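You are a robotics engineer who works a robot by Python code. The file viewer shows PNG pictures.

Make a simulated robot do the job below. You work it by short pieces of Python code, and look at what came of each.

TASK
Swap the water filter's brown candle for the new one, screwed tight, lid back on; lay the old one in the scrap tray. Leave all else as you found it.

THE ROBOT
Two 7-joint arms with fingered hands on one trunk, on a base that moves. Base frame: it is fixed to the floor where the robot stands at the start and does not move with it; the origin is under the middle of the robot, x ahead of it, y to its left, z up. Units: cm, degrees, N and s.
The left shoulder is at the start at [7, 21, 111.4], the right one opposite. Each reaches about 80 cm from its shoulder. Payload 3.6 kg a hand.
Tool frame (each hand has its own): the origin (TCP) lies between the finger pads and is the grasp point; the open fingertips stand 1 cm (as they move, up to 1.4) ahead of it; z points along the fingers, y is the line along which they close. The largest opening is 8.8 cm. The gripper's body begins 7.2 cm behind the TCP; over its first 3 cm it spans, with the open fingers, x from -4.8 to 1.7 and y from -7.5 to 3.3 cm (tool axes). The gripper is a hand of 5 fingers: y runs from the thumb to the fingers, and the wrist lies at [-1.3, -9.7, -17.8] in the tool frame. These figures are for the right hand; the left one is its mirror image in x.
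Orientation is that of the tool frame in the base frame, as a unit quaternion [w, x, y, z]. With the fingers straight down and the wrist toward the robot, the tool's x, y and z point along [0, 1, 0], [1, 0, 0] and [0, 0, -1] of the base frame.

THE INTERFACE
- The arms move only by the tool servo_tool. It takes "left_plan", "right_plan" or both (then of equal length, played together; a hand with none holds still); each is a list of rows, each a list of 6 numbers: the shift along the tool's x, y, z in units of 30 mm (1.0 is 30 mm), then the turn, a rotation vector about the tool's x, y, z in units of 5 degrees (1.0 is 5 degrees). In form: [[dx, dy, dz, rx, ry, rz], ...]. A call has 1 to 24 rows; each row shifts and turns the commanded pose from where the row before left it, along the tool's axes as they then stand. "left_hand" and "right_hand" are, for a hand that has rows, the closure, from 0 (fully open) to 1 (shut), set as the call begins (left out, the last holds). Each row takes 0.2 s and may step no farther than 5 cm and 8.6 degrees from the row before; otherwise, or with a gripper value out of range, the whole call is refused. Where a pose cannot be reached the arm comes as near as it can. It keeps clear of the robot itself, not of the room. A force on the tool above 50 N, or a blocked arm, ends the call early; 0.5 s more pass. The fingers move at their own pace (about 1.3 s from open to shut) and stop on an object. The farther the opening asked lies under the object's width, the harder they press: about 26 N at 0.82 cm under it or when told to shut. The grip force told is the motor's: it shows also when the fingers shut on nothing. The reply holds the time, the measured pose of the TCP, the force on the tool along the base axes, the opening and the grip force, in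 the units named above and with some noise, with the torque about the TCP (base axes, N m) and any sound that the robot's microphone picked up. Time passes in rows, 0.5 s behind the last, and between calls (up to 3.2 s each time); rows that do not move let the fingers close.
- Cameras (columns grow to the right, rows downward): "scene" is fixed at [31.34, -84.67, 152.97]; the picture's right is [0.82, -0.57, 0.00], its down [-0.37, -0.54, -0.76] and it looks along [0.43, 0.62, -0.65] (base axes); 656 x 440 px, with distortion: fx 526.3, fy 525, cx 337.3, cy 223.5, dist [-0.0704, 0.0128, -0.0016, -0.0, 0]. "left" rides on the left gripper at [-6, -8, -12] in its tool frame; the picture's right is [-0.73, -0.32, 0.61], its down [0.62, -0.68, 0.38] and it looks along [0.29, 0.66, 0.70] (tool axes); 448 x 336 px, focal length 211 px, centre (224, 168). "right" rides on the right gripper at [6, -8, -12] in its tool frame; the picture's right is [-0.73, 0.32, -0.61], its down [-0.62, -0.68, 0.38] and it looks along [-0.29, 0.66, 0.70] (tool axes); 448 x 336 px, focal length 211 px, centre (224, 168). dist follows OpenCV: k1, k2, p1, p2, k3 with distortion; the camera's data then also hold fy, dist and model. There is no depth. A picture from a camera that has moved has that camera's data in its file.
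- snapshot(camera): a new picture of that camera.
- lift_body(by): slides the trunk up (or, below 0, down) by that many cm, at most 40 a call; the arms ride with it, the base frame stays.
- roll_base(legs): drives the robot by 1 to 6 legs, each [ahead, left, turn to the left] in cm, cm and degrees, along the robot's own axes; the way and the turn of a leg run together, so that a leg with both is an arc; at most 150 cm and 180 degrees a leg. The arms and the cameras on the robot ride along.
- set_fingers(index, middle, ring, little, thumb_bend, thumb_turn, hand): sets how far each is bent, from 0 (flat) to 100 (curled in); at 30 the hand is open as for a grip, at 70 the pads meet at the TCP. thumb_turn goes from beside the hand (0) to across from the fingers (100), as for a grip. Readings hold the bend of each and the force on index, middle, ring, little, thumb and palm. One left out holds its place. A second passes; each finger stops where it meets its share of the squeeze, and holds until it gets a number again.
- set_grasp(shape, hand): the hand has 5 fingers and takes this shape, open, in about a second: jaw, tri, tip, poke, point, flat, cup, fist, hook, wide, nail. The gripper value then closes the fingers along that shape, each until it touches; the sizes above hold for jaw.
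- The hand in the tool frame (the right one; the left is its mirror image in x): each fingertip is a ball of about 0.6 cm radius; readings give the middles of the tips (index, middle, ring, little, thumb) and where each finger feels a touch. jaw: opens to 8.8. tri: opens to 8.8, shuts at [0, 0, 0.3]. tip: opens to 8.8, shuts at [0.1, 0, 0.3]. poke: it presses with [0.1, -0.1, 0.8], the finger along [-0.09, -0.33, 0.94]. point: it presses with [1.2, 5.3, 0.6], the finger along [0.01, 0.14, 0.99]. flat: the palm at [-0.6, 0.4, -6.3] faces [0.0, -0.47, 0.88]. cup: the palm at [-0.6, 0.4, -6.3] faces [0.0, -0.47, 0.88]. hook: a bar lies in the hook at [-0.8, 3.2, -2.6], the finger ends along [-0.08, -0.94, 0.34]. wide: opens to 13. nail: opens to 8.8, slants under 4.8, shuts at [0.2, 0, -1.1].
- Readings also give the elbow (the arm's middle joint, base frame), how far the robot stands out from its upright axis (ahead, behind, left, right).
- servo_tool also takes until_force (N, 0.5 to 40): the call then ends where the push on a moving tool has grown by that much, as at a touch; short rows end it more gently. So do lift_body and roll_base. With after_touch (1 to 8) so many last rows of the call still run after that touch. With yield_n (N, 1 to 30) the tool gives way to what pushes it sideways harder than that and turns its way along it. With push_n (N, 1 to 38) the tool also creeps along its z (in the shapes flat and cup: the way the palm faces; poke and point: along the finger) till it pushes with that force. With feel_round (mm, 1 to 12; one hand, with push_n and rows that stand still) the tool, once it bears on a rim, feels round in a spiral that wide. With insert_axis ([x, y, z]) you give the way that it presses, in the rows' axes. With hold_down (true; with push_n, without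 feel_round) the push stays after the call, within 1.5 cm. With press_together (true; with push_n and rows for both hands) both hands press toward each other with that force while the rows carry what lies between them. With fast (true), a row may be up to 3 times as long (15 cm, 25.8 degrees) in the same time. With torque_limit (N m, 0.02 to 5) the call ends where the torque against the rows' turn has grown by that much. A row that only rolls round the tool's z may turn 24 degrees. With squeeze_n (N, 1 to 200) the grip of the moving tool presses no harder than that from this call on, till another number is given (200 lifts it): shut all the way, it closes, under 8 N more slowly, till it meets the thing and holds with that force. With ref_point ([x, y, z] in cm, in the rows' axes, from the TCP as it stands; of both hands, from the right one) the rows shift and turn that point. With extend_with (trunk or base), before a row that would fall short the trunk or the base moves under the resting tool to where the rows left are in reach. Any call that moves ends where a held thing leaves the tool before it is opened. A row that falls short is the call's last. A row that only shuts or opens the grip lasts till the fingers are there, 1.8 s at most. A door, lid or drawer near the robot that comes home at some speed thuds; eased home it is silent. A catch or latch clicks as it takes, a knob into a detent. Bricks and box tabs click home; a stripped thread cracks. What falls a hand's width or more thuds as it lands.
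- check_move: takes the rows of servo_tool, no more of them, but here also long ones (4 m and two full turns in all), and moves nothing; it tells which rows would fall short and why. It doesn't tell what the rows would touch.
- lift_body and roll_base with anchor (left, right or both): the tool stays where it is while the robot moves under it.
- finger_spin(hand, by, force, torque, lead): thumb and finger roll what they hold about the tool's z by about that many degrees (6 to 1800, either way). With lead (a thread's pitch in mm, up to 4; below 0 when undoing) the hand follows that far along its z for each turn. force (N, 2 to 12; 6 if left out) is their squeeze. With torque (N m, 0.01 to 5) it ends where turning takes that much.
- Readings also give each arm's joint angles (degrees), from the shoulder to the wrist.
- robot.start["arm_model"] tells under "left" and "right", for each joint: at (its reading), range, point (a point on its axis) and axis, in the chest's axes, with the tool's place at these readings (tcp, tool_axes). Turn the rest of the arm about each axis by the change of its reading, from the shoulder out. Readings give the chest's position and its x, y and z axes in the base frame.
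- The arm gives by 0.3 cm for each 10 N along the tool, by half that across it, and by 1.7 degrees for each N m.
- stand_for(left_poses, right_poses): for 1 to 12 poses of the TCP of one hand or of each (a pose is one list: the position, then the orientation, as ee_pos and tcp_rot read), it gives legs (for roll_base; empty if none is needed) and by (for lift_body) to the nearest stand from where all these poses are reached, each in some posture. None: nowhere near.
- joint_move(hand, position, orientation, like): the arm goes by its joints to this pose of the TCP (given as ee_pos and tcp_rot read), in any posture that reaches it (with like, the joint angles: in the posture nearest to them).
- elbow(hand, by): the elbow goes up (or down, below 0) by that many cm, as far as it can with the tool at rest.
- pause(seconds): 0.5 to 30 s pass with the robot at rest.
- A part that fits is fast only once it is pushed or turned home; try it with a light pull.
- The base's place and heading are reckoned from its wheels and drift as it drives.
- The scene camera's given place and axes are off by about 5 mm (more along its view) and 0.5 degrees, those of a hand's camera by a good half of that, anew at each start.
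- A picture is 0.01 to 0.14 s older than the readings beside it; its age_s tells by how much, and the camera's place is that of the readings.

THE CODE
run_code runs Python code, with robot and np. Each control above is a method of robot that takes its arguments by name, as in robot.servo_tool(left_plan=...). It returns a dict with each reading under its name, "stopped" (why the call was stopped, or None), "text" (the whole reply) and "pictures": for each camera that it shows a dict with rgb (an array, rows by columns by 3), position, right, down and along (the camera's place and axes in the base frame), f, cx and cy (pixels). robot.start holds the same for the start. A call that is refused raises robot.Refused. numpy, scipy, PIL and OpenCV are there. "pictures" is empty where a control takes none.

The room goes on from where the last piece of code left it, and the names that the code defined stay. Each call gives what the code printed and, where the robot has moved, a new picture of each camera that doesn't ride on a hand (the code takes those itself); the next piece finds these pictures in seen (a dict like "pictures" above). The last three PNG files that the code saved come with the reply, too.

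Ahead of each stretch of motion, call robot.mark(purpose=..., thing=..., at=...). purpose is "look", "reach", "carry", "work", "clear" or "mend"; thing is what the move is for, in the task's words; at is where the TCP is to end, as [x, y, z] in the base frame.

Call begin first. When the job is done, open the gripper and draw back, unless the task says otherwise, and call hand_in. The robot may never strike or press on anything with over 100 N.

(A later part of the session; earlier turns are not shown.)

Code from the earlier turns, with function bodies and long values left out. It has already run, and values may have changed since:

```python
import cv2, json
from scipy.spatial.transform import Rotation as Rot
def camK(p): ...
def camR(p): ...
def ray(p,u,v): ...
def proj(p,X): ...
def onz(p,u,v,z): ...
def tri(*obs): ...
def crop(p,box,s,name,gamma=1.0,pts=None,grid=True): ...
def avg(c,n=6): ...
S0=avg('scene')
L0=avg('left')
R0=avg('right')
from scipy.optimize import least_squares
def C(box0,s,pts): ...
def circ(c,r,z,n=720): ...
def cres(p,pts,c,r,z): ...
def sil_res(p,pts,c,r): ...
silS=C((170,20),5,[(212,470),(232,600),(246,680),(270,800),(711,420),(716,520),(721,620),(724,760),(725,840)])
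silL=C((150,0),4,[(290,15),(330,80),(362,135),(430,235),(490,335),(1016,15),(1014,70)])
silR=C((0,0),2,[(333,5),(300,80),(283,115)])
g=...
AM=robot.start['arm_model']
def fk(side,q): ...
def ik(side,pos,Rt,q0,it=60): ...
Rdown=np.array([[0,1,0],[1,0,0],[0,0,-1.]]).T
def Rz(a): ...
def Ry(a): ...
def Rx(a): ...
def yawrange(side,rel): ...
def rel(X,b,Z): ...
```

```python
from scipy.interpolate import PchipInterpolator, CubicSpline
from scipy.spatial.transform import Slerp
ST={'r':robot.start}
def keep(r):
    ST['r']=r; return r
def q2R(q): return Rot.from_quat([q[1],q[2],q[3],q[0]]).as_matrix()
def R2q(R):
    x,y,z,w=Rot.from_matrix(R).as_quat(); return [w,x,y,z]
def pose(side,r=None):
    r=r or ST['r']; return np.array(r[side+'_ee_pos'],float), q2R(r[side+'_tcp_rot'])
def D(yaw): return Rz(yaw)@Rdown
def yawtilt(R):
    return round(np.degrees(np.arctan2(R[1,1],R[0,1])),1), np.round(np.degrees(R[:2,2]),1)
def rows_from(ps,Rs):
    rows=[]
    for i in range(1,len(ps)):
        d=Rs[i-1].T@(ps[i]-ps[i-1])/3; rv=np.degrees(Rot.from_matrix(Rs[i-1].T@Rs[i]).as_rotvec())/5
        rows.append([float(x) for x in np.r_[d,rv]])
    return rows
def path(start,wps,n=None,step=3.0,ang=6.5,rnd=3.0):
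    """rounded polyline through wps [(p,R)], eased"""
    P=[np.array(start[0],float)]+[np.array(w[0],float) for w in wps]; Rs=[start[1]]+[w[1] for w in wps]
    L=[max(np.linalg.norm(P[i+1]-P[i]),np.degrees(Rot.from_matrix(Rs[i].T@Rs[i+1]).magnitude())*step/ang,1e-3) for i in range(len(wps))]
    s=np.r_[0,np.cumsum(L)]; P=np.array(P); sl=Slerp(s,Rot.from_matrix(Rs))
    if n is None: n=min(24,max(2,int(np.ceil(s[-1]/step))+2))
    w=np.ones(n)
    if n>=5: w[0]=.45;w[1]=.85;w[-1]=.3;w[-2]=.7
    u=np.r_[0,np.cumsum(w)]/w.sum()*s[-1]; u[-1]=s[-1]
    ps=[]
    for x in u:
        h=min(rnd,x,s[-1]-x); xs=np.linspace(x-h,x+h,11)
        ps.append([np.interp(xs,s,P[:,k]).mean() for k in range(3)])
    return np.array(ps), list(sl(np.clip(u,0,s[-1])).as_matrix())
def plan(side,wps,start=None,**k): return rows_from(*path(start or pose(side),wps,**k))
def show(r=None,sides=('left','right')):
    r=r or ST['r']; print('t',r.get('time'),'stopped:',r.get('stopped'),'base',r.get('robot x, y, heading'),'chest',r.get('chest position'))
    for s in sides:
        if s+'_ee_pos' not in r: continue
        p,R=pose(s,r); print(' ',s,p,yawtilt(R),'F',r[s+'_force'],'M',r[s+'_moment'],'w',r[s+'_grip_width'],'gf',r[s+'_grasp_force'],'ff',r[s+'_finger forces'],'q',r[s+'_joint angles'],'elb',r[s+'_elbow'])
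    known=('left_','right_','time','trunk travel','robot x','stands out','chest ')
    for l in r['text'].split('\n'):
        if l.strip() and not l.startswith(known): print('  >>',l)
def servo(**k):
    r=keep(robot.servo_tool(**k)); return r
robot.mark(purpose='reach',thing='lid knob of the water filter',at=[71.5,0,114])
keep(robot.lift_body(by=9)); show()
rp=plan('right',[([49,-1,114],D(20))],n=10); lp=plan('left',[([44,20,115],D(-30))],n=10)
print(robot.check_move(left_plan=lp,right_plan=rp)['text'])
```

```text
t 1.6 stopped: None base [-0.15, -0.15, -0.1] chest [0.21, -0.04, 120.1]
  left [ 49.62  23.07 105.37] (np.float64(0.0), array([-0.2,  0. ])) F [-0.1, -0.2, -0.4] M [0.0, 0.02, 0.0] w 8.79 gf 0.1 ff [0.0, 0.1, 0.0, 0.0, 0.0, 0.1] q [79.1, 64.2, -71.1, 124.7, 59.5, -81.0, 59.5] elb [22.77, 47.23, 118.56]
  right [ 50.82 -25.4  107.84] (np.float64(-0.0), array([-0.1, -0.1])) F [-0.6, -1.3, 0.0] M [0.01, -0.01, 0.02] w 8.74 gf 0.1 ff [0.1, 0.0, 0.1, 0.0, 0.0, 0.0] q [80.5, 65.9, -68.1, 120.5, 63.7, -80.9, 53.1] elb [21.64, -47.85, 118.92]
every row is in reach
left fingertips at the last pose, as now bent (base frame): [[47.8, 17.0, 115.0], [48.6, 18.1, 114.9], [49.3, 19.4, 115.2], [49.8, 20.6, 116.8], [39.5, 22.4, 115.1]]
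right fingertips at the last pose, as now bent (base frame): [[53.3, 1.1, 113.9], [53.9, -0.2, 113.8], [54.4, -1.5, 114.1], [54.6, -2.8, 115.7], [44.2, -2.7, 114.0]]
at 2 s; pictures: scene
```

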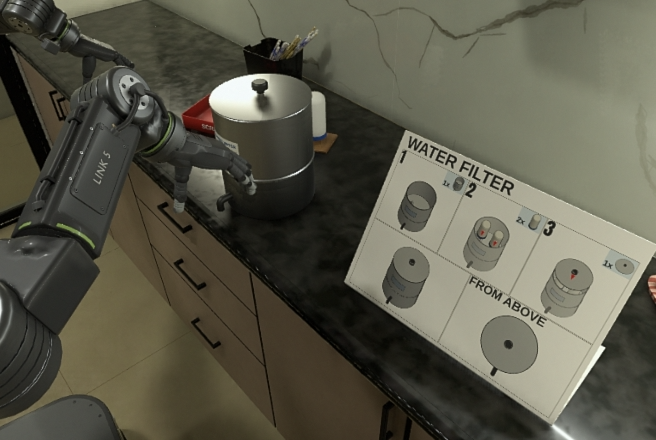

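```python
servo(left_plan=lp,right_plan=rp)
L1=avg('left',3);R1=avg('right',3)
keep(robot.roll_base(legs=[[22.5,1,0]])); show()
L2=avg('left',4);R2=avg('right',4);S2=avg('scene',3)
def save(p,name,s=2,gamma=0.8,pts=None): crop(p,(0,0,p['rgb'].shape[1],p['rgb'].shape[0]),s,name,gamma,pts)
kn=np.vstack([circ([72.9,2.05],1.6,107.7,24),circ([72.9,2.05],10.1,104.8,60)])
save(L2,'a.png',pts=proj(L2,kn));save(R2,'b.png',pts=proj(R2,kn));save(R1,'c.png',pts=proj(R1,kn))
```

```text
t 7.2 stopped: None base [23.12, 1.1, -0.4] chest [23.17, 1.02, 120.56]
  left [ 67.    20.75 115.08] (np.float64(-30.0), array([0.1, 0.2])) F [-0.2, 0.4, -0.1] M [0.02, 0.0, -0.02] w 8.79 gf 0.0 ff [0.0, 0.1, 0.1, 0.0, 0.1, 0.0] q [101.7, 69.1, -76.9, 127.5, 89.0, -74.4, 31.5] elb [43.28, 49.52, 124.15]
  right [ 71.9   -0.38 113.82] (np.float64(19.5), array([-0. ,  0.2])) F [-1.3, 0.3, 0.4] M [0.02, 0.01, -0.02] w 8.74 gf 0.0 ff [0.0, 0.1, 0.0, 0.1, 0.0, 0.0] q [117.8, 30.0, -100.1, 112.6, 79.5, -67.9, 68.0] elb [54.9, -33.08, 133.16]
at 7 s; pictures: scene, a.png, b.png, c.png
```

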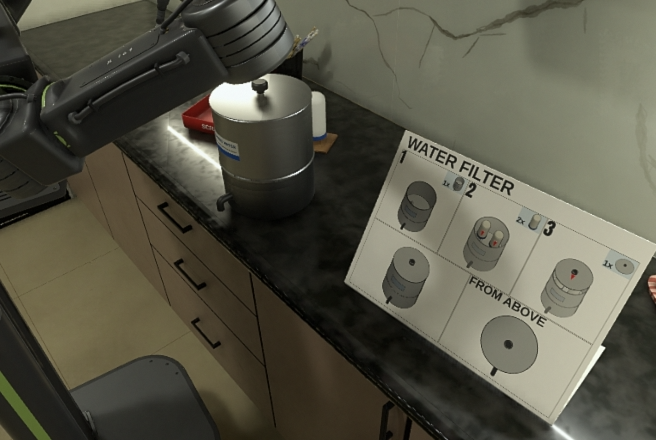

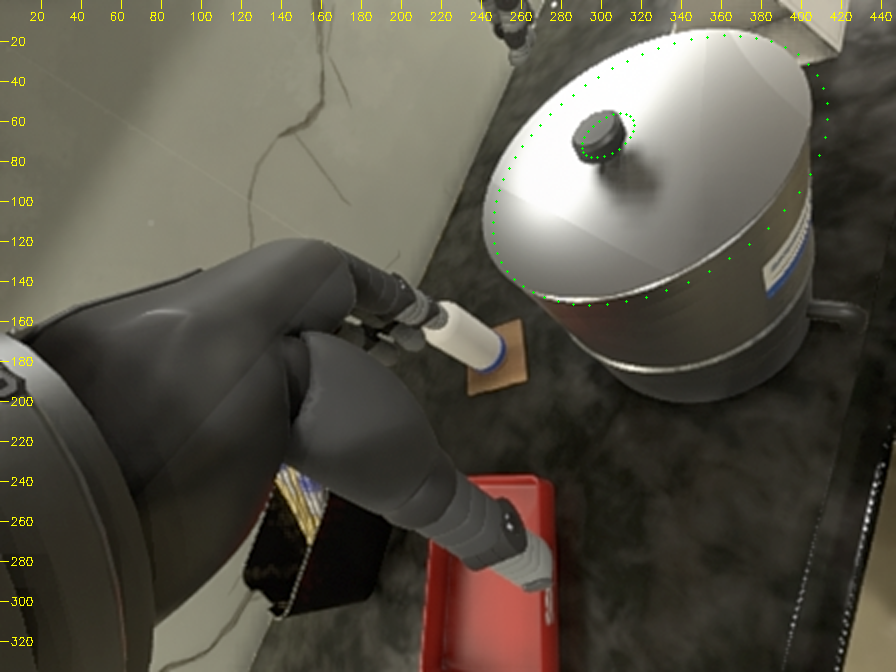

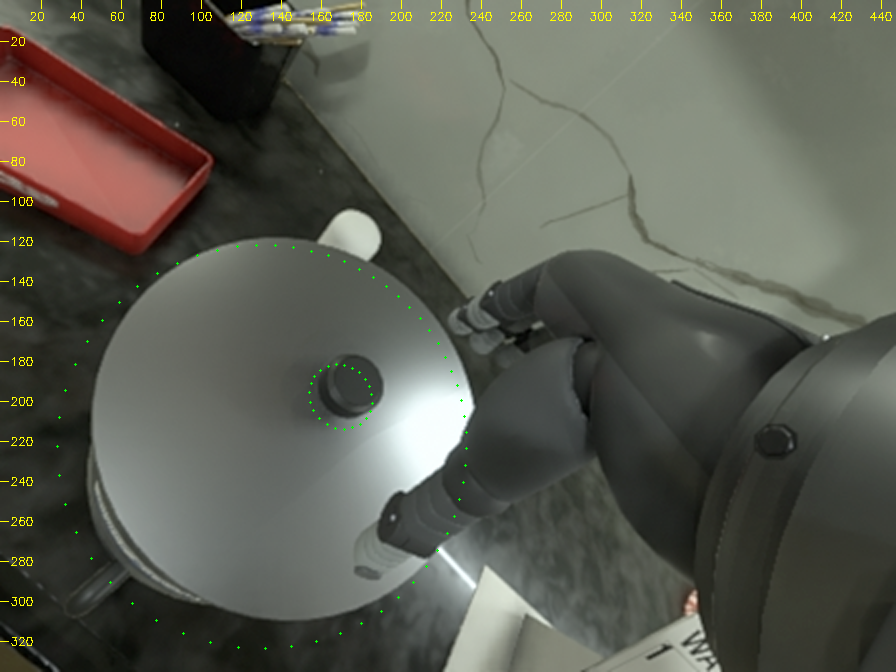

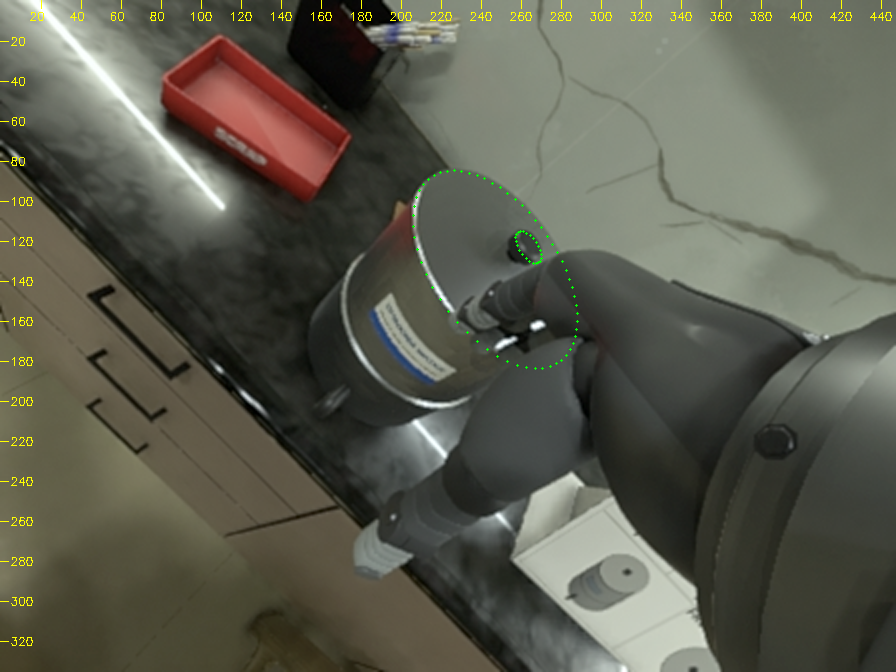

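```python
crop(L2,(275,45,325,95),14,'a.png',0.6); crop(R2,(150,168,200,218),14,'b.png',0.6)
def edges_along(p,c,r,z,ts,w=5):
    g=cv2.GaussianBlur(p['rgb'].astype(np.float32).mean(2),(0,0),0.7); out=[]
    for t in ts:
        a=np.radians([t-1,t,t+1]); uv=proj(p,np.c_[c[0]+r*np.cos(a),c[1]+r*np.sin(a),np.full(3,z)])
        tg=uv[2]-uv[0]; n=np.array([tg[1],-tg[0]]);n/=np.linalg.norm(n)
        s=np.arange(-w,w+.01,.1); xy=uv[1]+s[:,None]*n
        v=cv2.remap(g,xy[:,0].astype(np.float32)[None],xy[:,1].astype(np.float32)[None],cv2.INTER_CUBIC)[0]
        d=np.abs(v[6:]-v[:-6]); i=d.argmax()+3; out.append(tuple(xy[i]))
    return out
lidL=C((0,0),2,[(483,210),(500,155),(560,92),(640,45),(730,29),(790,52),(811,100),(798,170),(740,245),(660,290),(580,302),(520,280)])
lidR=C((0,0),2,[(92,410),(110,335),(165,270),(270,238),(360,258),(430,315),(470,390),(400,580),(300,620),(210,605),(130,540),(98,470)])
f=least_squares(lambda x: cres(L2,lidL,x[:2],x[2],x[3])+cres(R2,lidR,x[:2],x[2],x[3]),[73.5,2,10,105]); print(f.x,np.round(f.fun,1))
```

```text
[ 73.85678921   2.07220393  10.10407956 105.07285686] [ 0.4  2.5  1.4  2.3  3.8  5.1  3.8  4.7  6.   4.3  1.  -3.5 -2.2 -0.
  1.1 -0.1 -0.5 -1.3 -0.3 -4.6 -3.5 -2.7 -2.8 -2.9]
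at 7 s; pictures: a.png, b.png
```

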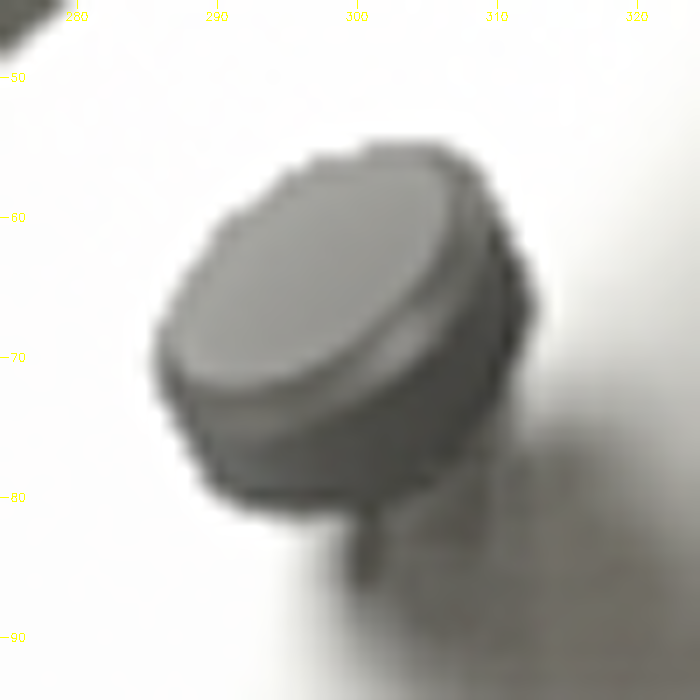

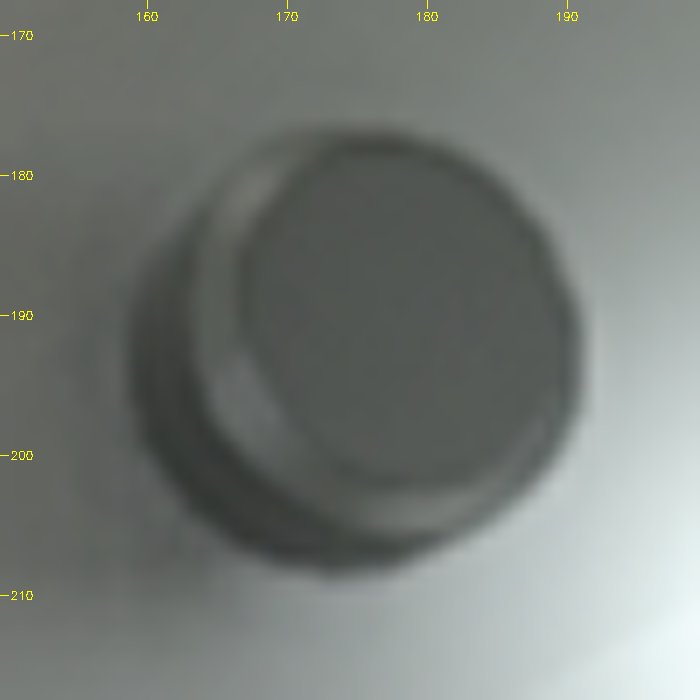

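```python
for nm,p,pts in [('L',L2,lidL),('R',R2,lidR)]:
    for z in [104.5,105,105.5]:
        f=least_squares(lambda x: cres(p,pts,x[:2],x[2],z),[73.5,2,10],diff_step=1e-4); print(nm,z,f.x,np.round(f.fun,1))
kL=C((275,45),14,[(312,272)])[0]; kR=C((150,168),14,[(402,318)])[0]
print(tri((L2,*kL),(R2,*kR)))
for z in [107.5,108,108.5]: print(z,onz(L2,*kL,z),onz(R2,*kR,z))
print({k:v for k,v in L2.items() if k!='rgb'});print({k:v for k,v in R2.items() if k!='rgb'})
```

```text
L 104.5 [74.09860407  1.48378192 10.61594238] [ 0.3  2.2  0.7  0.8  0.7 -0.4 -2.3  0.1  2.9  2.3 -0.2 -4. ]
L 105 [73.72235342  1.88338547 10.37929631] [ 0.3  2.2  0.7  0.8  0.7 -0.4 -2.3  0.1  2.9  2.3 -0.2 -4. ]
L 105.5 [73.34610411  2.28298837 10.14265089] [ 0.3  2.2  0.7  0.8  0.7 -0.4 -2.3  0.1  2.9  2.3 -0.2 -4. ]
R 104.5 [74.17995079  2.23796855 10.22144257] [-0.9  0.4  1.1 -0.2 -0.3 -0.6  1.  -1.3  0.5  1.1  0.2 -0.9]
R 105 [73.90652519  2.24244483  9.98318038] [-0.9  0.4  1.1 -0.2 -0.3 -0.6  1.  -1.3  0.5  1.1  0.2 -0.9]
R 105.5 [73.63309958  2.24692111  9.74491819] [-0.9  0.4  1.1 -0.2 -0.3 -0.6  1.  -1.3  0.5  1.1  0.2 -0.9]
(array([ 73.45025406,   2.19082035, 108.53175467]), [np.float64(0.07), np.float64(0.07)])
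107.5 [ 74.27217948   1.24386396 107.5       ] [ 74.18165545   2.1911116  107.5       ]
108 [ 73.83336889   1.71134044 108.        ] [ 73.8637244    2.19758554 108.        ]
108.5 [ 73.3945583    2.17881692 108.5       ] [ 73.54579336   2.20405948 108.5       ]
{'position': array([ 57.22,  19.41, 126.93]), 'right': array([-0.6418, -0.4647, -0.61  ]), 'down': array([-0.2773,  0.8823, -0.3804]), 'along': array([ 0.7149, -0.075 , -0.6952]), 'f': 210.7, 'cx': 224.0, 'cy': 168.0, 'age_s': 0.038}
{'position': array([ 62.45,   2.43, 125.95]), 'right': array([ 0.5469, -0.5781,  0.6055]), 'down': array([-0.4331, -0.8144, -0.3863]), 'along': array([ 0.7165, -0.051 , -0.6958]), 'f': 210.7, 'cx': 224.0, 'cy': 168.0, 'age_s': 0.05}
at 7 s; pictures: none, as the robot has not moved
```

```python
KN=np.array([73.7,2.1,107.5]); Rk=D(20)
gk=KN+Rk@np.array([0.15,0,0])
robot.mark(purpose='reach',thing='lid knob of the water filter',at=gk.tolist())
keep(robot.set_grasp(shape='tri',hand='right'))
servo(right_plan=plan('right',[(gk+[0,0,3],Rk),(gk,Rk)],n=7,rnd=1.5),right_hand=0.35); show(sides=['right'])
print(ST['r']['right_fingertips'])
L3=avg('left',3);R3=avg('right',3)
crop(L3,(230,0,380,130),6,'a.png',0.7);crop(R3,(130,120,290,280),5,'b.png',0.7)
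```

```text
t 10.1 stopped: None base [23.11, 1.1, -0.4] chest [23.23, 1.02, 120.58]
  right [ 73.63   2.14 107.59] (np.float64(20.0), array([-0.1,  0.2])) F [-0.2, 0.8, -0.7] M [-0.04, 0.03, 0.02] w 5.79 gf 0.1 ff [0.0, 0.1, 0.0, 0.0, 0.0, 0.1] q [110.0, 24.6, -103.6, 109.1, 70.1, -64.1, 72.2] elb [57.22, -30.37, 130.09]
  >> right joints allow a turn about the tool's z of: [80.0, -110.0]
[[0.73, 3.52, 0.4], [-0.75, 3.51, 0.41], [-2.14, -0.64, -4.7], [-3.09, -0.68, -5.3], [0.02, -3.45, 0.28]]
at 10 s; pictures: scene, a.png, b.png
```

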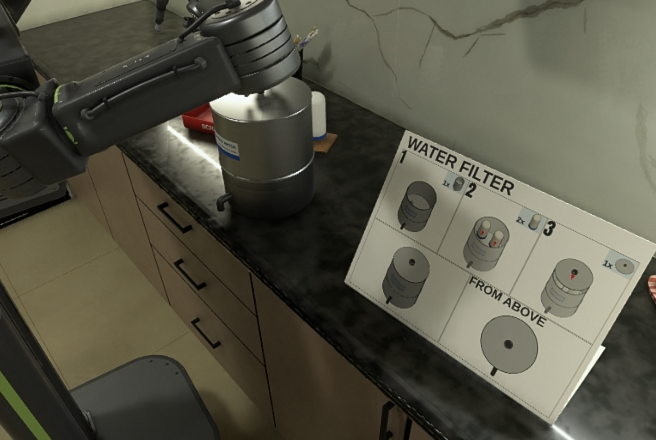

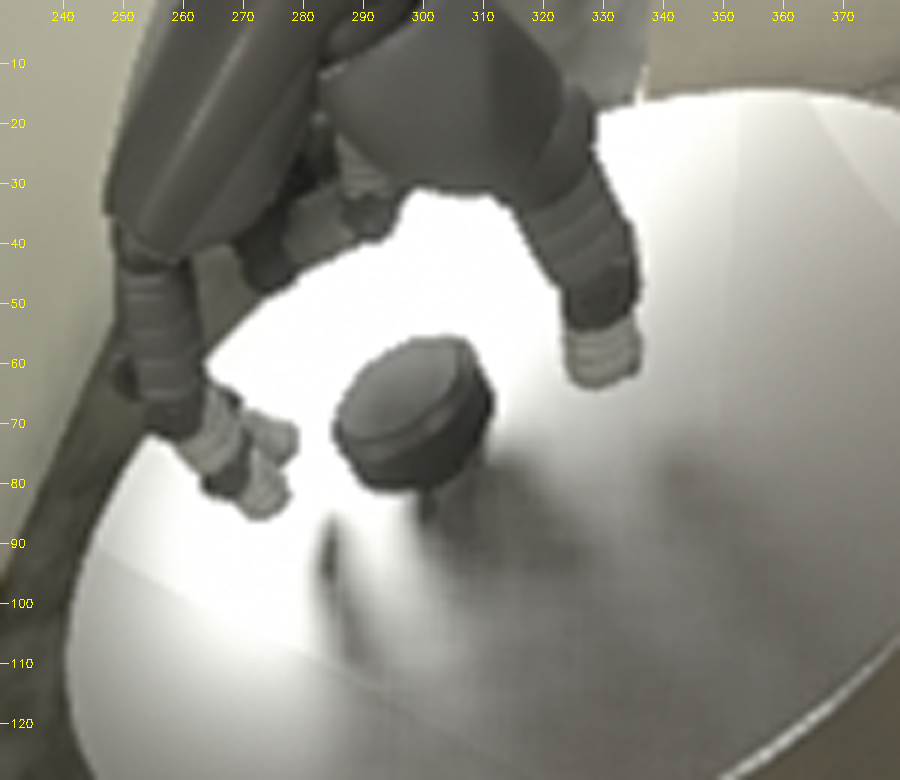

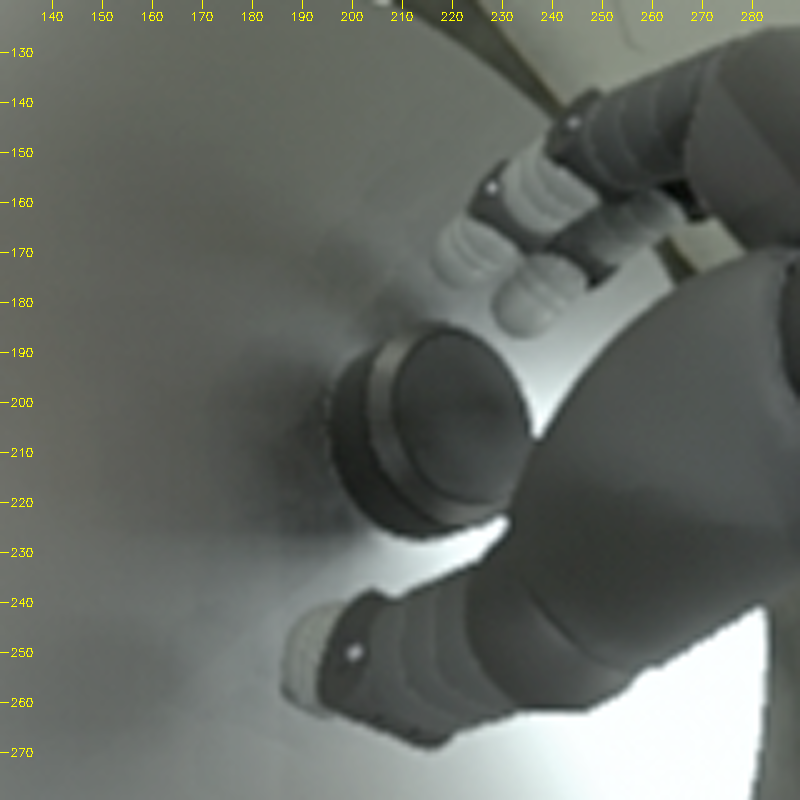

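```python
def tips(side,r=None):
    r=r or ST['r']; p,R=pose(side,r); return np.array(r[side+'_fingertips'])@R.T+p
T=tips('right'); print(T); print(proj(L3,T)); print(proj(R3,T))
obsL=[(273.2,81.2),(275.3,72.5),(330,58.7)]; obsR=[(223.1,170.1),(234.5,179.5),(195,251.5)]
for a,b in zip(obsL,obsR): print(tri((L3,*a),(R3,*b)))
kL3=C((230,0),6,[(402,386)])[0]
print('knob',tri((L3,*kL3),(R3,223.1,202.5)), tri((R2,*kR),(R3,223.1,202.5)))
```

```text
[[ 7.66888330e+01  4.02880211e+00  1.07190917e+02]
 [ 7.71843870e+01  2.63425821e+00  1.07174378e+02]
 [ 7.37685733e+01 -1.08415124e-01  1.12280909e+02]
 [ 7.40563897e+01 -1.01740467e+00  1.12876727e+02]
 [ 7.03796199e+01  9.82742136e-01  1.07312361e+02]]
[[272.71601648  85.70754948]
 [274.40348071  77.29684365]
 [289.91632873  24.71858077]
 [289.21250436  13.94345473]
 [327.50579974  62.80455988]]
[[221.84776657 169.43460642]
 [234.37701593 180.38514303]
 [287.95816579 216.69450943]
 [307.27469246 224.30027616]
 [194.28459516 252.88679345]]
(array([ 76.10775082,   3.97144862, 107.96961804]), [np.float64(0.09), np.float64(0.09)])
(array([ 76.20889756,   2.86401988, 108.29323686]), [np.float64(0.09), np.float64(0.09)])
(array([ 69.86152278,   1.28211316, 108.23613348]), [np.float64(0.13), np.float64(0.13)])
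knob (array([ 73.06276437,   2.39943749, 109.0939196 ]), [np.float64(0.04), np.float64(0.04)]) (array([ 73.59627986,   2.22977456, 108.48104633]), [np.float64(0.04), np.float64(0.04)])
at 10 s; pictures: none, as the robot has not moved
```

```python
Z6=[0,0,0,0,0,0]
robot.mark(purpose='reach',thing='lid knob of the water filter',at=gk.tolist())
servo(right_plan=[Z6]*3,right_hand=1.0,squeeze_n=22); show(sides=['right']); print(ST['r']['right_fingertips'])
LID0=pose('right')
```

```text
t 12.6 stopped: None base [23.11, 1.1, -0.4] chest [23.25, 1.02, 120.58]
  right [ 73.64   2.14 107.55] (np.float64(20.0), array([-0.1,  0.2])) F [0.7, 0.2, 0.6] M [-0.01, 0.0, -0.02] w 2.26 gf 15.6 ff [8.0, 6.4, 0.0, 0.0, 13.9, 0.0] q [110.0, 24.6, -103.7, 109.1, 70.0, -64.1, 72.3] elb [57.63, -30.34, 129.67]
  >> right joints allow a turn about the tool's z of: [80.0, -110.0]
[[0.67, 1.65, 0.33], [-0.75, 1.68, 0.27], [-2.1, -0.65, -5.24], [-3.07, -0.55, -5.72], [-0.06, -2.04, 0.19]]
at 13 s; pictures: scene
```

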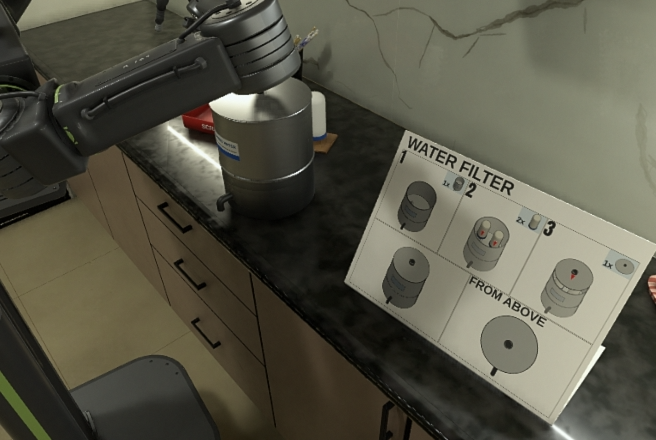

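```python
robot.mark(purpose='carry',thing='lid of the water filter',at=[73.64,2.14,112.5])
servo(right_plan=[[0,0,-d/3,0,0,0] for d in [.3,.5,.7,.9,1.2,1.4]],until_force=12); show(sides=['right']); print(ST['r']['right_fingertips'])
L4=avg('left',3);R4=avg('right',3)
crop(L4,(220,0,448,210),5,'a.png',0.7);save(R4,'b.png')
```

```text
t 15.3 stopped: None base [23.11, 1.1, -0.4] chest [23.23, 1.12, 120.45]
  right [ 73.78   2.15 112.35] (np.float64(20.0), array([-0.1,  0.1])) F [0.4, -0.2, -1.7] M [0.0, 0.0, 0.0] w 2.11 gf 22.0 ff [10.2, 9.1, 0.0, 0.0, 19.8, 0.1] q [114.8, 24.8, -100.4, 106.7, 77.7, -66.7, 67.4] elb [56.32, -30.36, 132.13]
  >> right joints allow a turn about the tool's z of: [80.0, -100.0]
[[0.83, 1.64, 0.31], [-0.85, 1.68, 0.3], [-2.14, -0.4, -5.53], [-3.15, -0.46, -5.87], [0.12, -1.83, 0.17]]
at 15 s; pictures: scene, a.png, b.png
```

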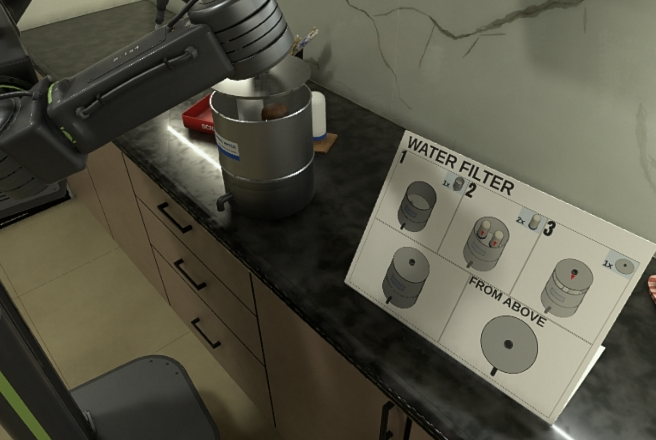

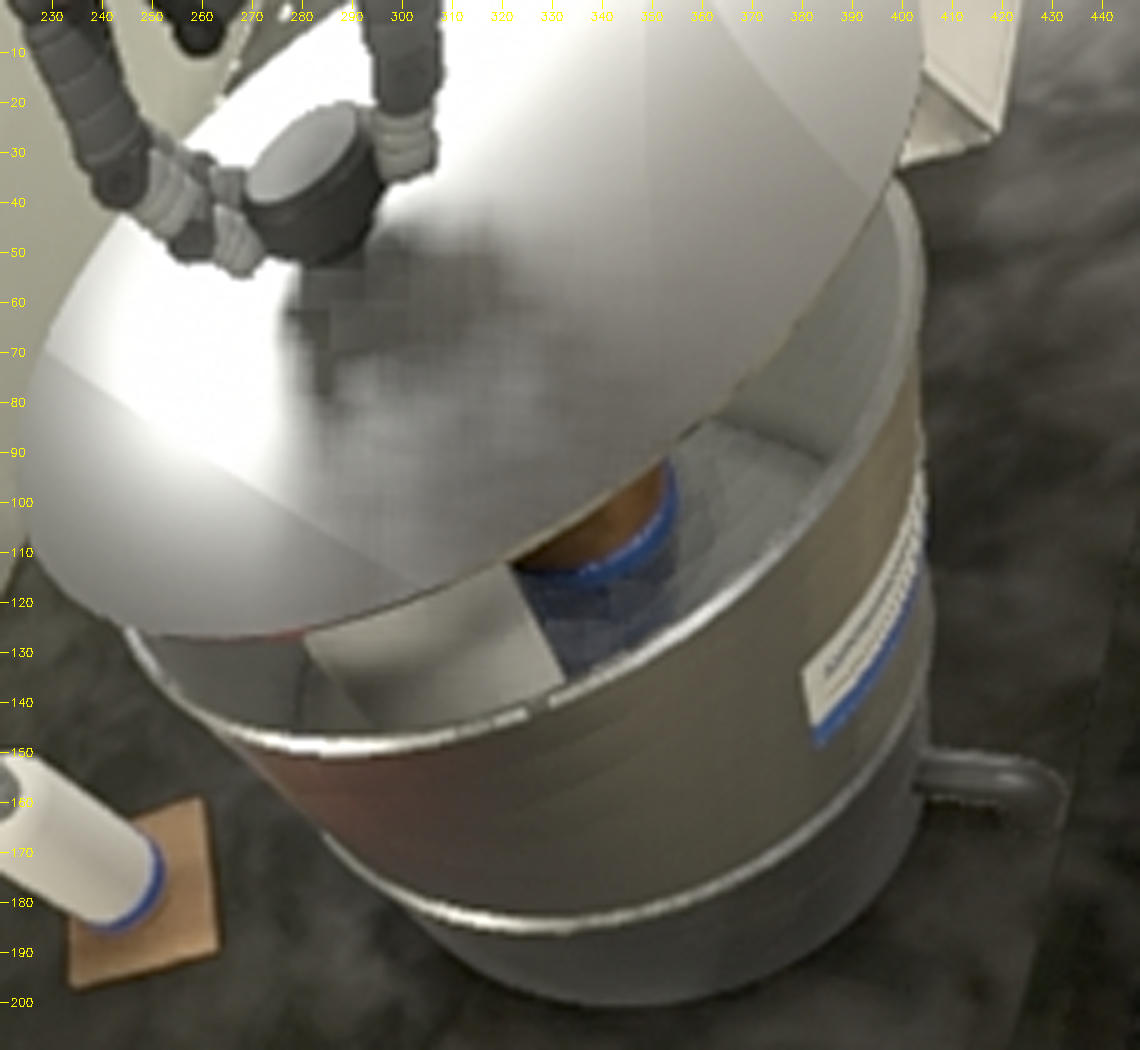

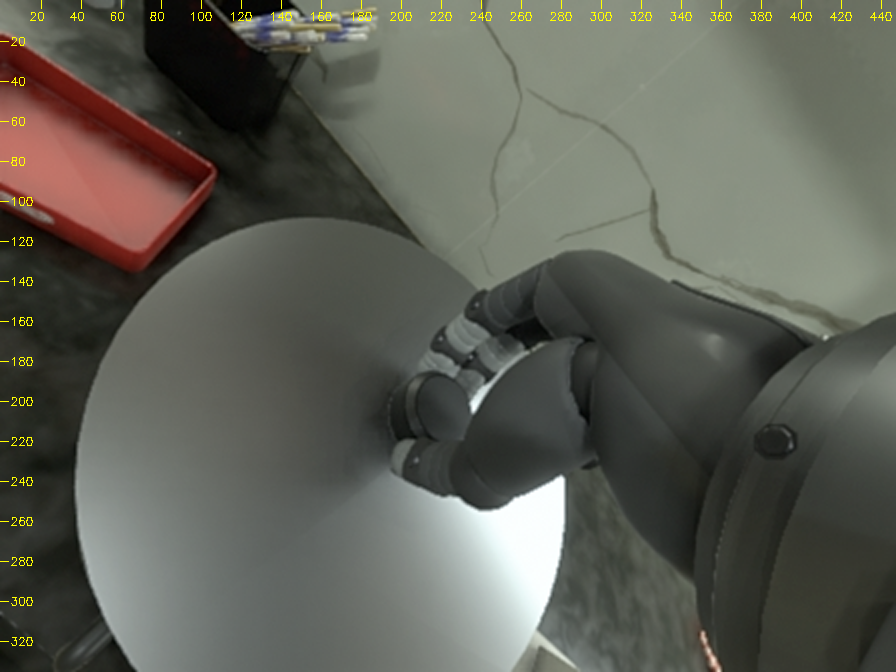

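```python
S4=avg('scene',3); crop(S4,(195,50,335,150),8,'a.png',0.7)
def cres3(p,pts,c,n,r):
    n=np.array(n)/np.linalg.norm(n); out=[]
    for u,v in pts:
        o,d=ray(p,u,v); X=o+d*((c-o)@n)/(d@n); out.append((np.linalg.norm(X-c)-r)*p['f']/np.linalg.norm(X-o))
    return out
f=least_squares(lambda x: cres3(R3,edges_along(R3,[73.9,2.2],10,105,range(30,200,10),8),x[:3],[x[3],x[4],1],10.05),[73.9,2.2,105,0,0]); print('seated',f.x,np.round(f.fun,1))
e4=edges_along(R4,[73.9,2.2],10,109.8,list(range(30,160,10))+[280,290],8)
f=least_squares(lambda x: cres3(R4,e4,x[:3],[x[3],x[4],1],10.05),[73.9,2.2,110,0,0]); print('held',f.x,np.round(f.fun,1))
save(R4,'b.png',pts=e4)
for tgt in [([62,-25,100],D(20)),([62,-25,95],D(20)),([62,-25,95],D(0))]:
    rp=plan('right',[([65,-20,112.6],D(20)),tgt],rnd=4); print(len(rp),robot.check_move(right_plan=rp)['text'])
```

```text
seated [7.39867113e+01 1.63784427e+00 1.06490896e+02 9.92476600e-02
 6.65774280e-02] [-0.4  0.1  0.4 -0.1  0.2  0.4 -0.2 -0.5 -0.7 -0.2  0.   1.1  0.7  0.3
 -0.7 -2.3  1.8]
held [ 7.39572299e+01  2.07908900e+00  1.09845347e+02  5.85721983e-03
 -1.10490708e-02] [-0.6  1.  -0.4 -0.2  0.3 -0.3  0.1 -0.1  0.2  0.2 -0.3 -0.   0.1 -0.1
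  0.1]
15 every row is in reach
right fingertips at the last pose, as now bent (base frame): [[63.3, -23.6, 99.9], [63.8, -25.1, 99.9], [62.3, -27.1, 105.7], [62.6, -28.0, 106.1], [60.2, -25.5, 100.0]]
17 every row is in reach
right fingertips at the last pose, as now bent (base frame): [[63.3, -23.6, 94.8], [63.8, -25.1, 94.8], [62.3, -27.1, 100.6], [62.5, -28.0, 101.0], [60.1, -25.5, 94.9]]
17 every row is in reach
right fingertips at the last pose, as now bent (base frame): [[63.7, -24.2, 94.8], [63.7, -25.8, 94.8], [61.6, -27.1, 100.6], [61.5, -28.1, 101.0], [60.1, -24.9, 94.9]]
at 15 s; pictures: scene, a.png, b.png
```

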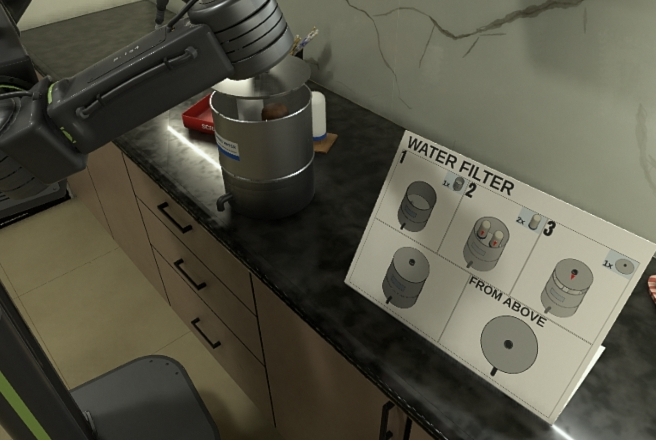

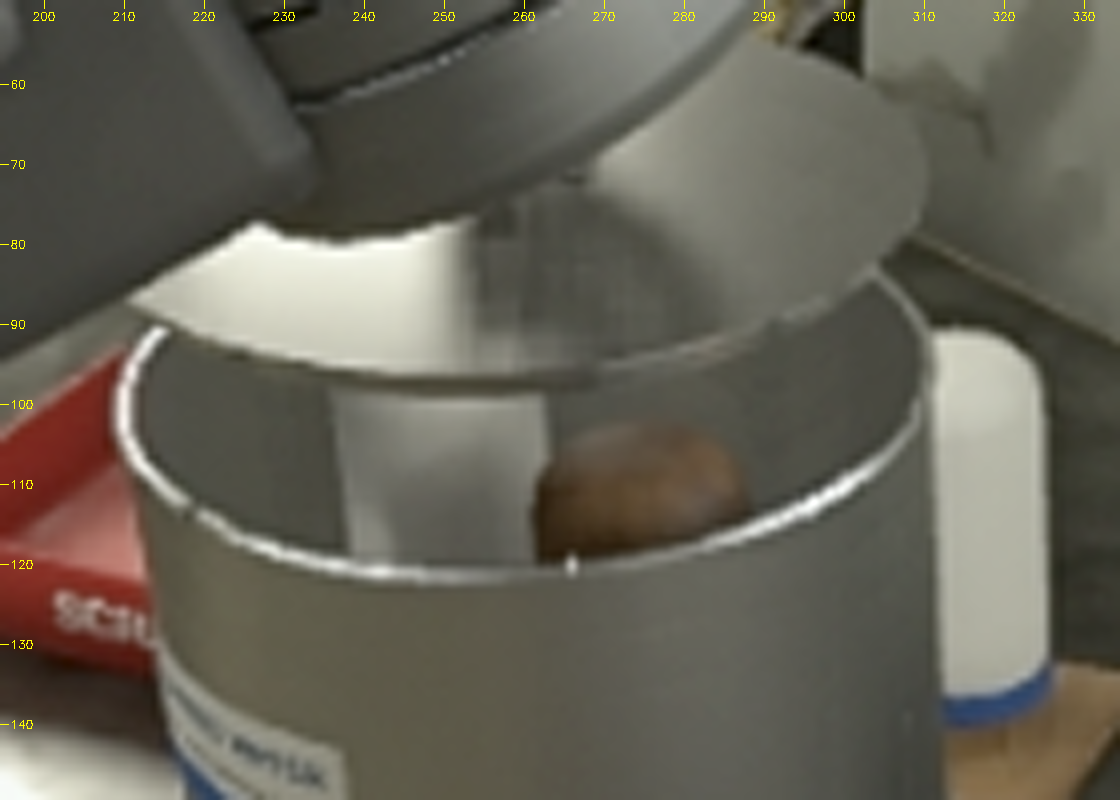

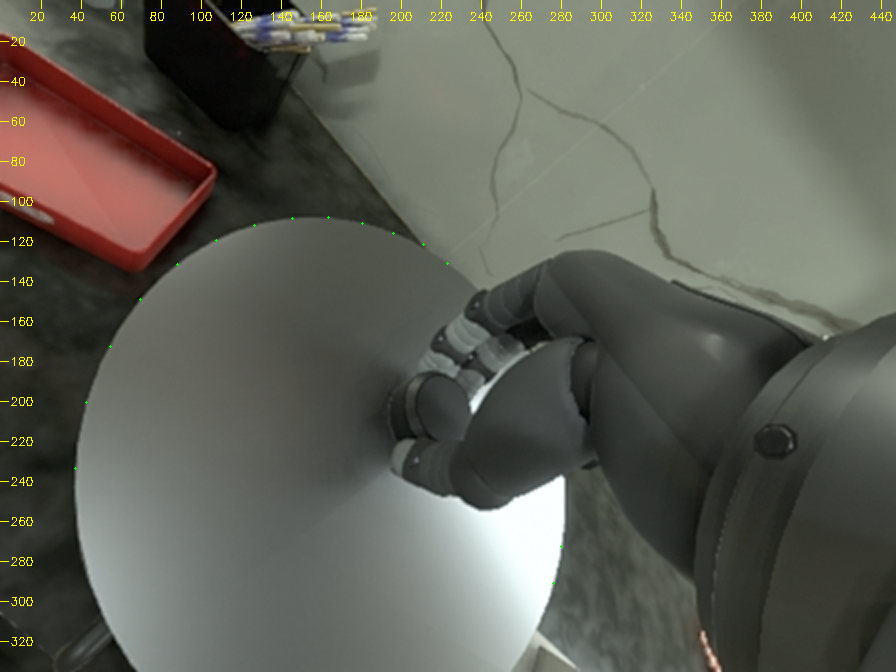

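```python
robot.mark(purpose='carry',thing='lid of the water filter',at=[62,-25,97])
servo(right_plan=plan('right',[([64.5,-21.5,112.8],D(20)),([62,-25,97],D(20))],rnd=3.5)); show()
L5=avg('left',4);S5=avg('scene',4);R5=avg('right',3)
crop(L5,(200,0,448,220),5,'a.png',0.7);crop(S5,(195,50,345,160),8,'b.png',0.7);save(R5,'c.png')
```

```text
t 19.7 stopped: None base [23.11, 1.1, -0.4] chest [23.07, 0.97, 120.6]
  left [ 66.83  20.62 115.21] (np.float64(-30.0), array([0.2, 0.3])) F [0.0, -0.4, 0.6] M [-0.02, 0.01, -0.02] w 8.79 gf 0.0 ff [0.0, 0.0, 0.0, 0.0, 0.1, 0.0] q [101.8, 69.0, -76.9, 127.3, 89.1, -74.5, 31.5] elb [43.48, 49.77, 123.98]
  right [ 62.01 -24.66  97.09] (np.float64(20.0), array([ 0.2, -0.1])) F [-0.2, -0.3, -2.3] M [-0.02, 0.01, 0.02] w 2.11 gf 22.1 ff [13.1, 10.3, 0.0, 0.0, 19.9, 0.0] q [98.9, 87.5, -112.9, 140.7, 53.7, -51.5, 44.6] elb [33.9, -50.48, 120.09]
  >> right joints allow a turn about the tool's z of: [10.0, -150.0]
at 20 s; pictures: scene, a.png, b.png, c.png
```

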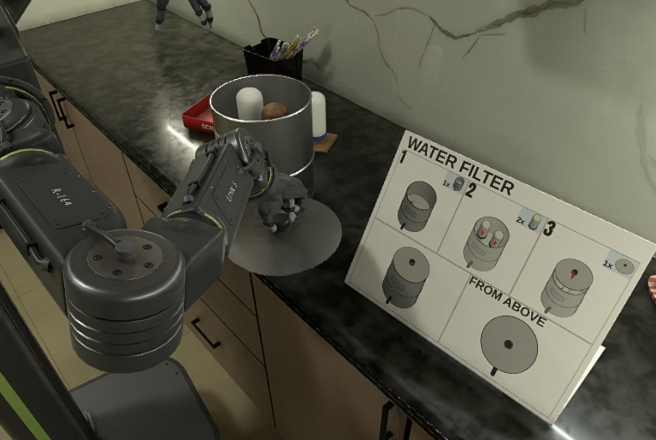

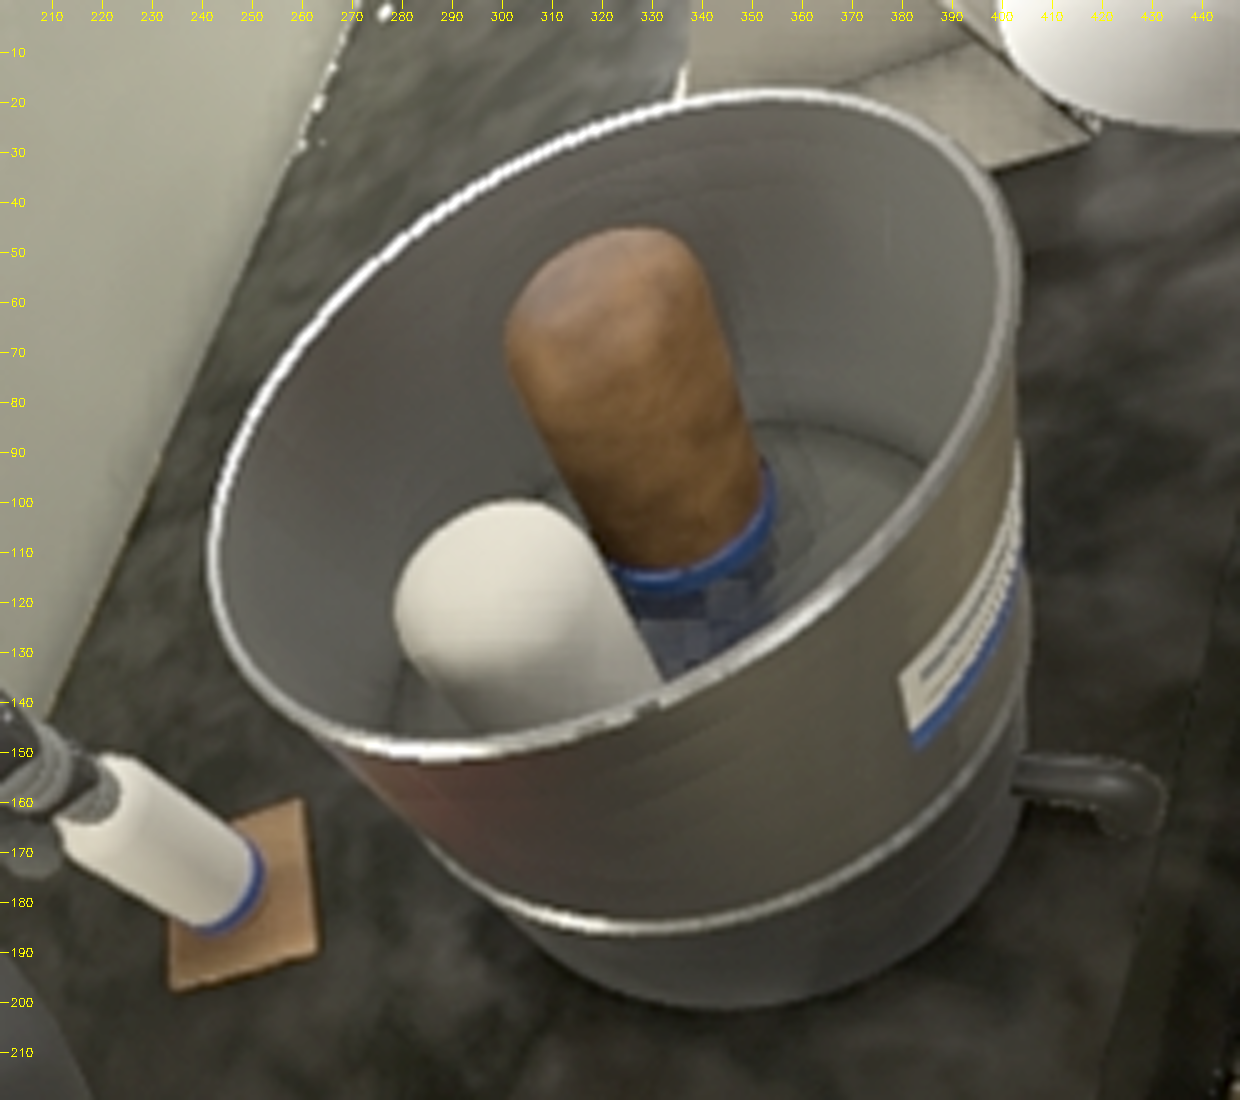

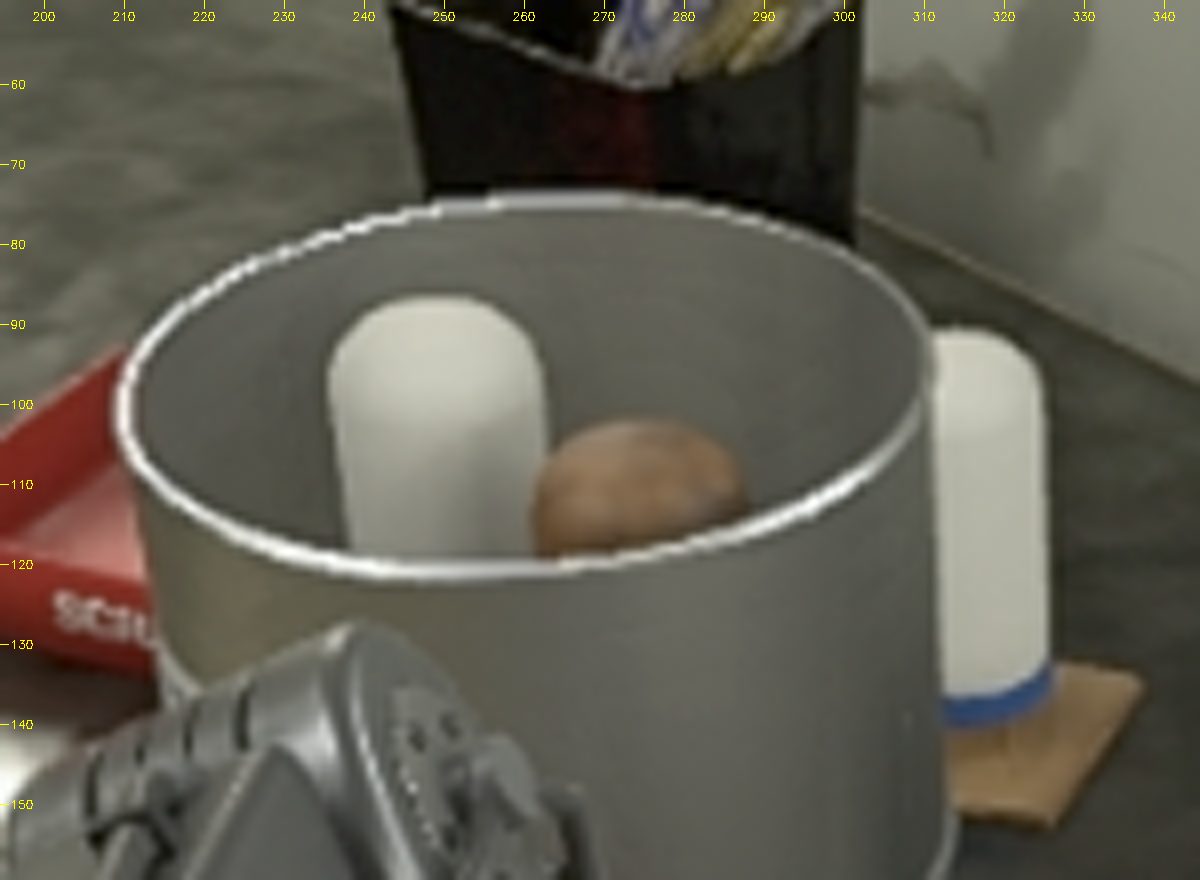

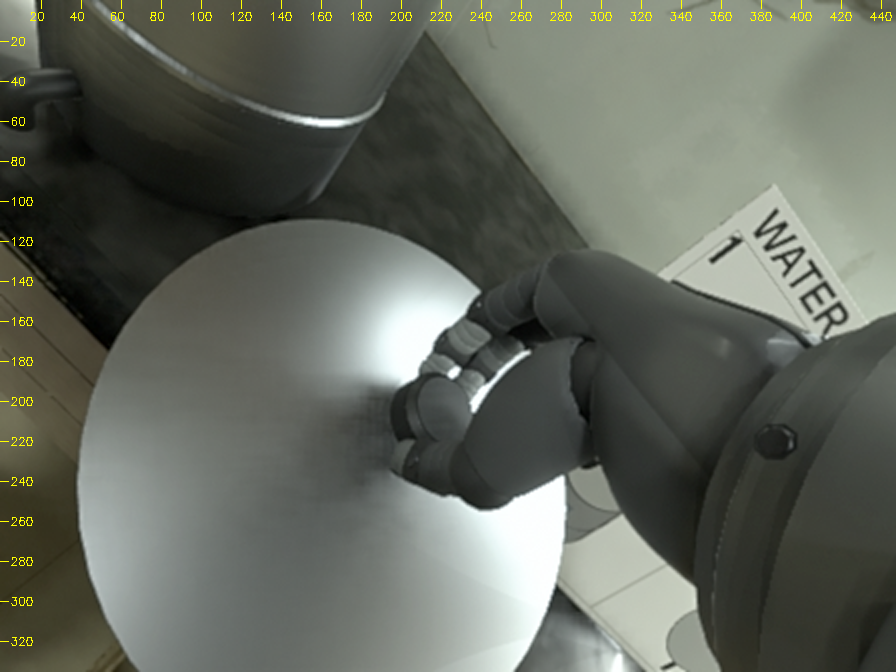

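```python
rimL=C((200,0),5,[(213,560),(230,470),(280,365),(380,255),(500,177),(620,122),(770,94),(880,108),(970,170),(1008,270),(990,390),(930,490),(830,600),(700,680),(560,735),(440,751),(340,738),(250,675)])
rimS=C((195,50),8,[(123,405),(150,340),(250,270),(400,215),(570,199),(720,215),(850,260),(925,340),(915,410),(850,480),(740,535),(600,565),(450,570),(300,555),(180,497)])
for z in [104.5,104.8,105.1]:
  for p,pts in [(L5,rimL),(S5,rimS)]:
    f=least_squares(lambda x: cres3(p,pts,np.r_[x[:2],z],[0,0,1],x[2]),[73.5,2,10]); print(z,f.x,np.round(np.std(f.fun),2))
def cand_res(p,pts,c,r,zt,rho,zb=80,off=np.zeros(3)):
    out=[]
    for u,v in pts:
        o,d=ray(p,u,v); o=o+off; t0=(np.r_[c,zt-2]-o)@d; t=t0+np.linspace(-10,14,481); X=o+t[:,None]*d
        a=np.linalg.norm(X[:,:2]-c,axis=1)-(r-rho); b=X[:,2]-(zt-rho)
        sd=np.hypot(np.maximum(a,0),np.maximum(b,0))+np.minimum(np.maximum(a,b),0)-rho
        out.append(sd.min())
    return out
brL=C((200,0),5,[(604,540),(570,480),(540,425),(510,370),(504,335),(520,295),(560,255),(610,230),(650,227),(690,248),(712,300),(735,380),(758,455)])
brS=C((195,50),8,[(531,550),(531,505),(548,465),(590,432),(645,419),(700,432),(738,468),(748,505)])
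whL=C((200,0),5,[(465,720),(425,680),(396,625),(403,575),(445,525),(515,498),(575,520),(608,570),(660,675)])
whS=C((195,50),8,[(348,545),(338,460),(328,380),(345,335),(385,305),(440,294),(495,306),(530,340),(545,400),(548,450)])
nwL=C((200,0),5,[(195,922),(130,888),(70,852),(57,822),(125,756),(180,790),(238,832)])
nwS=C((195,50),8,[(935,332),(965,328),(1010,340),(1040,380),(1047,450),(1050,640)])
```

```text
104.5 [74.28056743  1.51357775 10.35210574] 0.55
104.5 [72.98251467  2.42078169  9.94190438] 0.43
104.8 [74.0518932   1.74993004 10.21407767] 0.55
104.8 [72.72477268  1.8817424   9.88037   ] 0.43
105.1 [73.82321895  1.98628235 10.07604958] 0.55
105.1 [72.46703069  1.34270311  9.81883562] 0.43
at 20 s; pictures: none, as the robot has not moved
```

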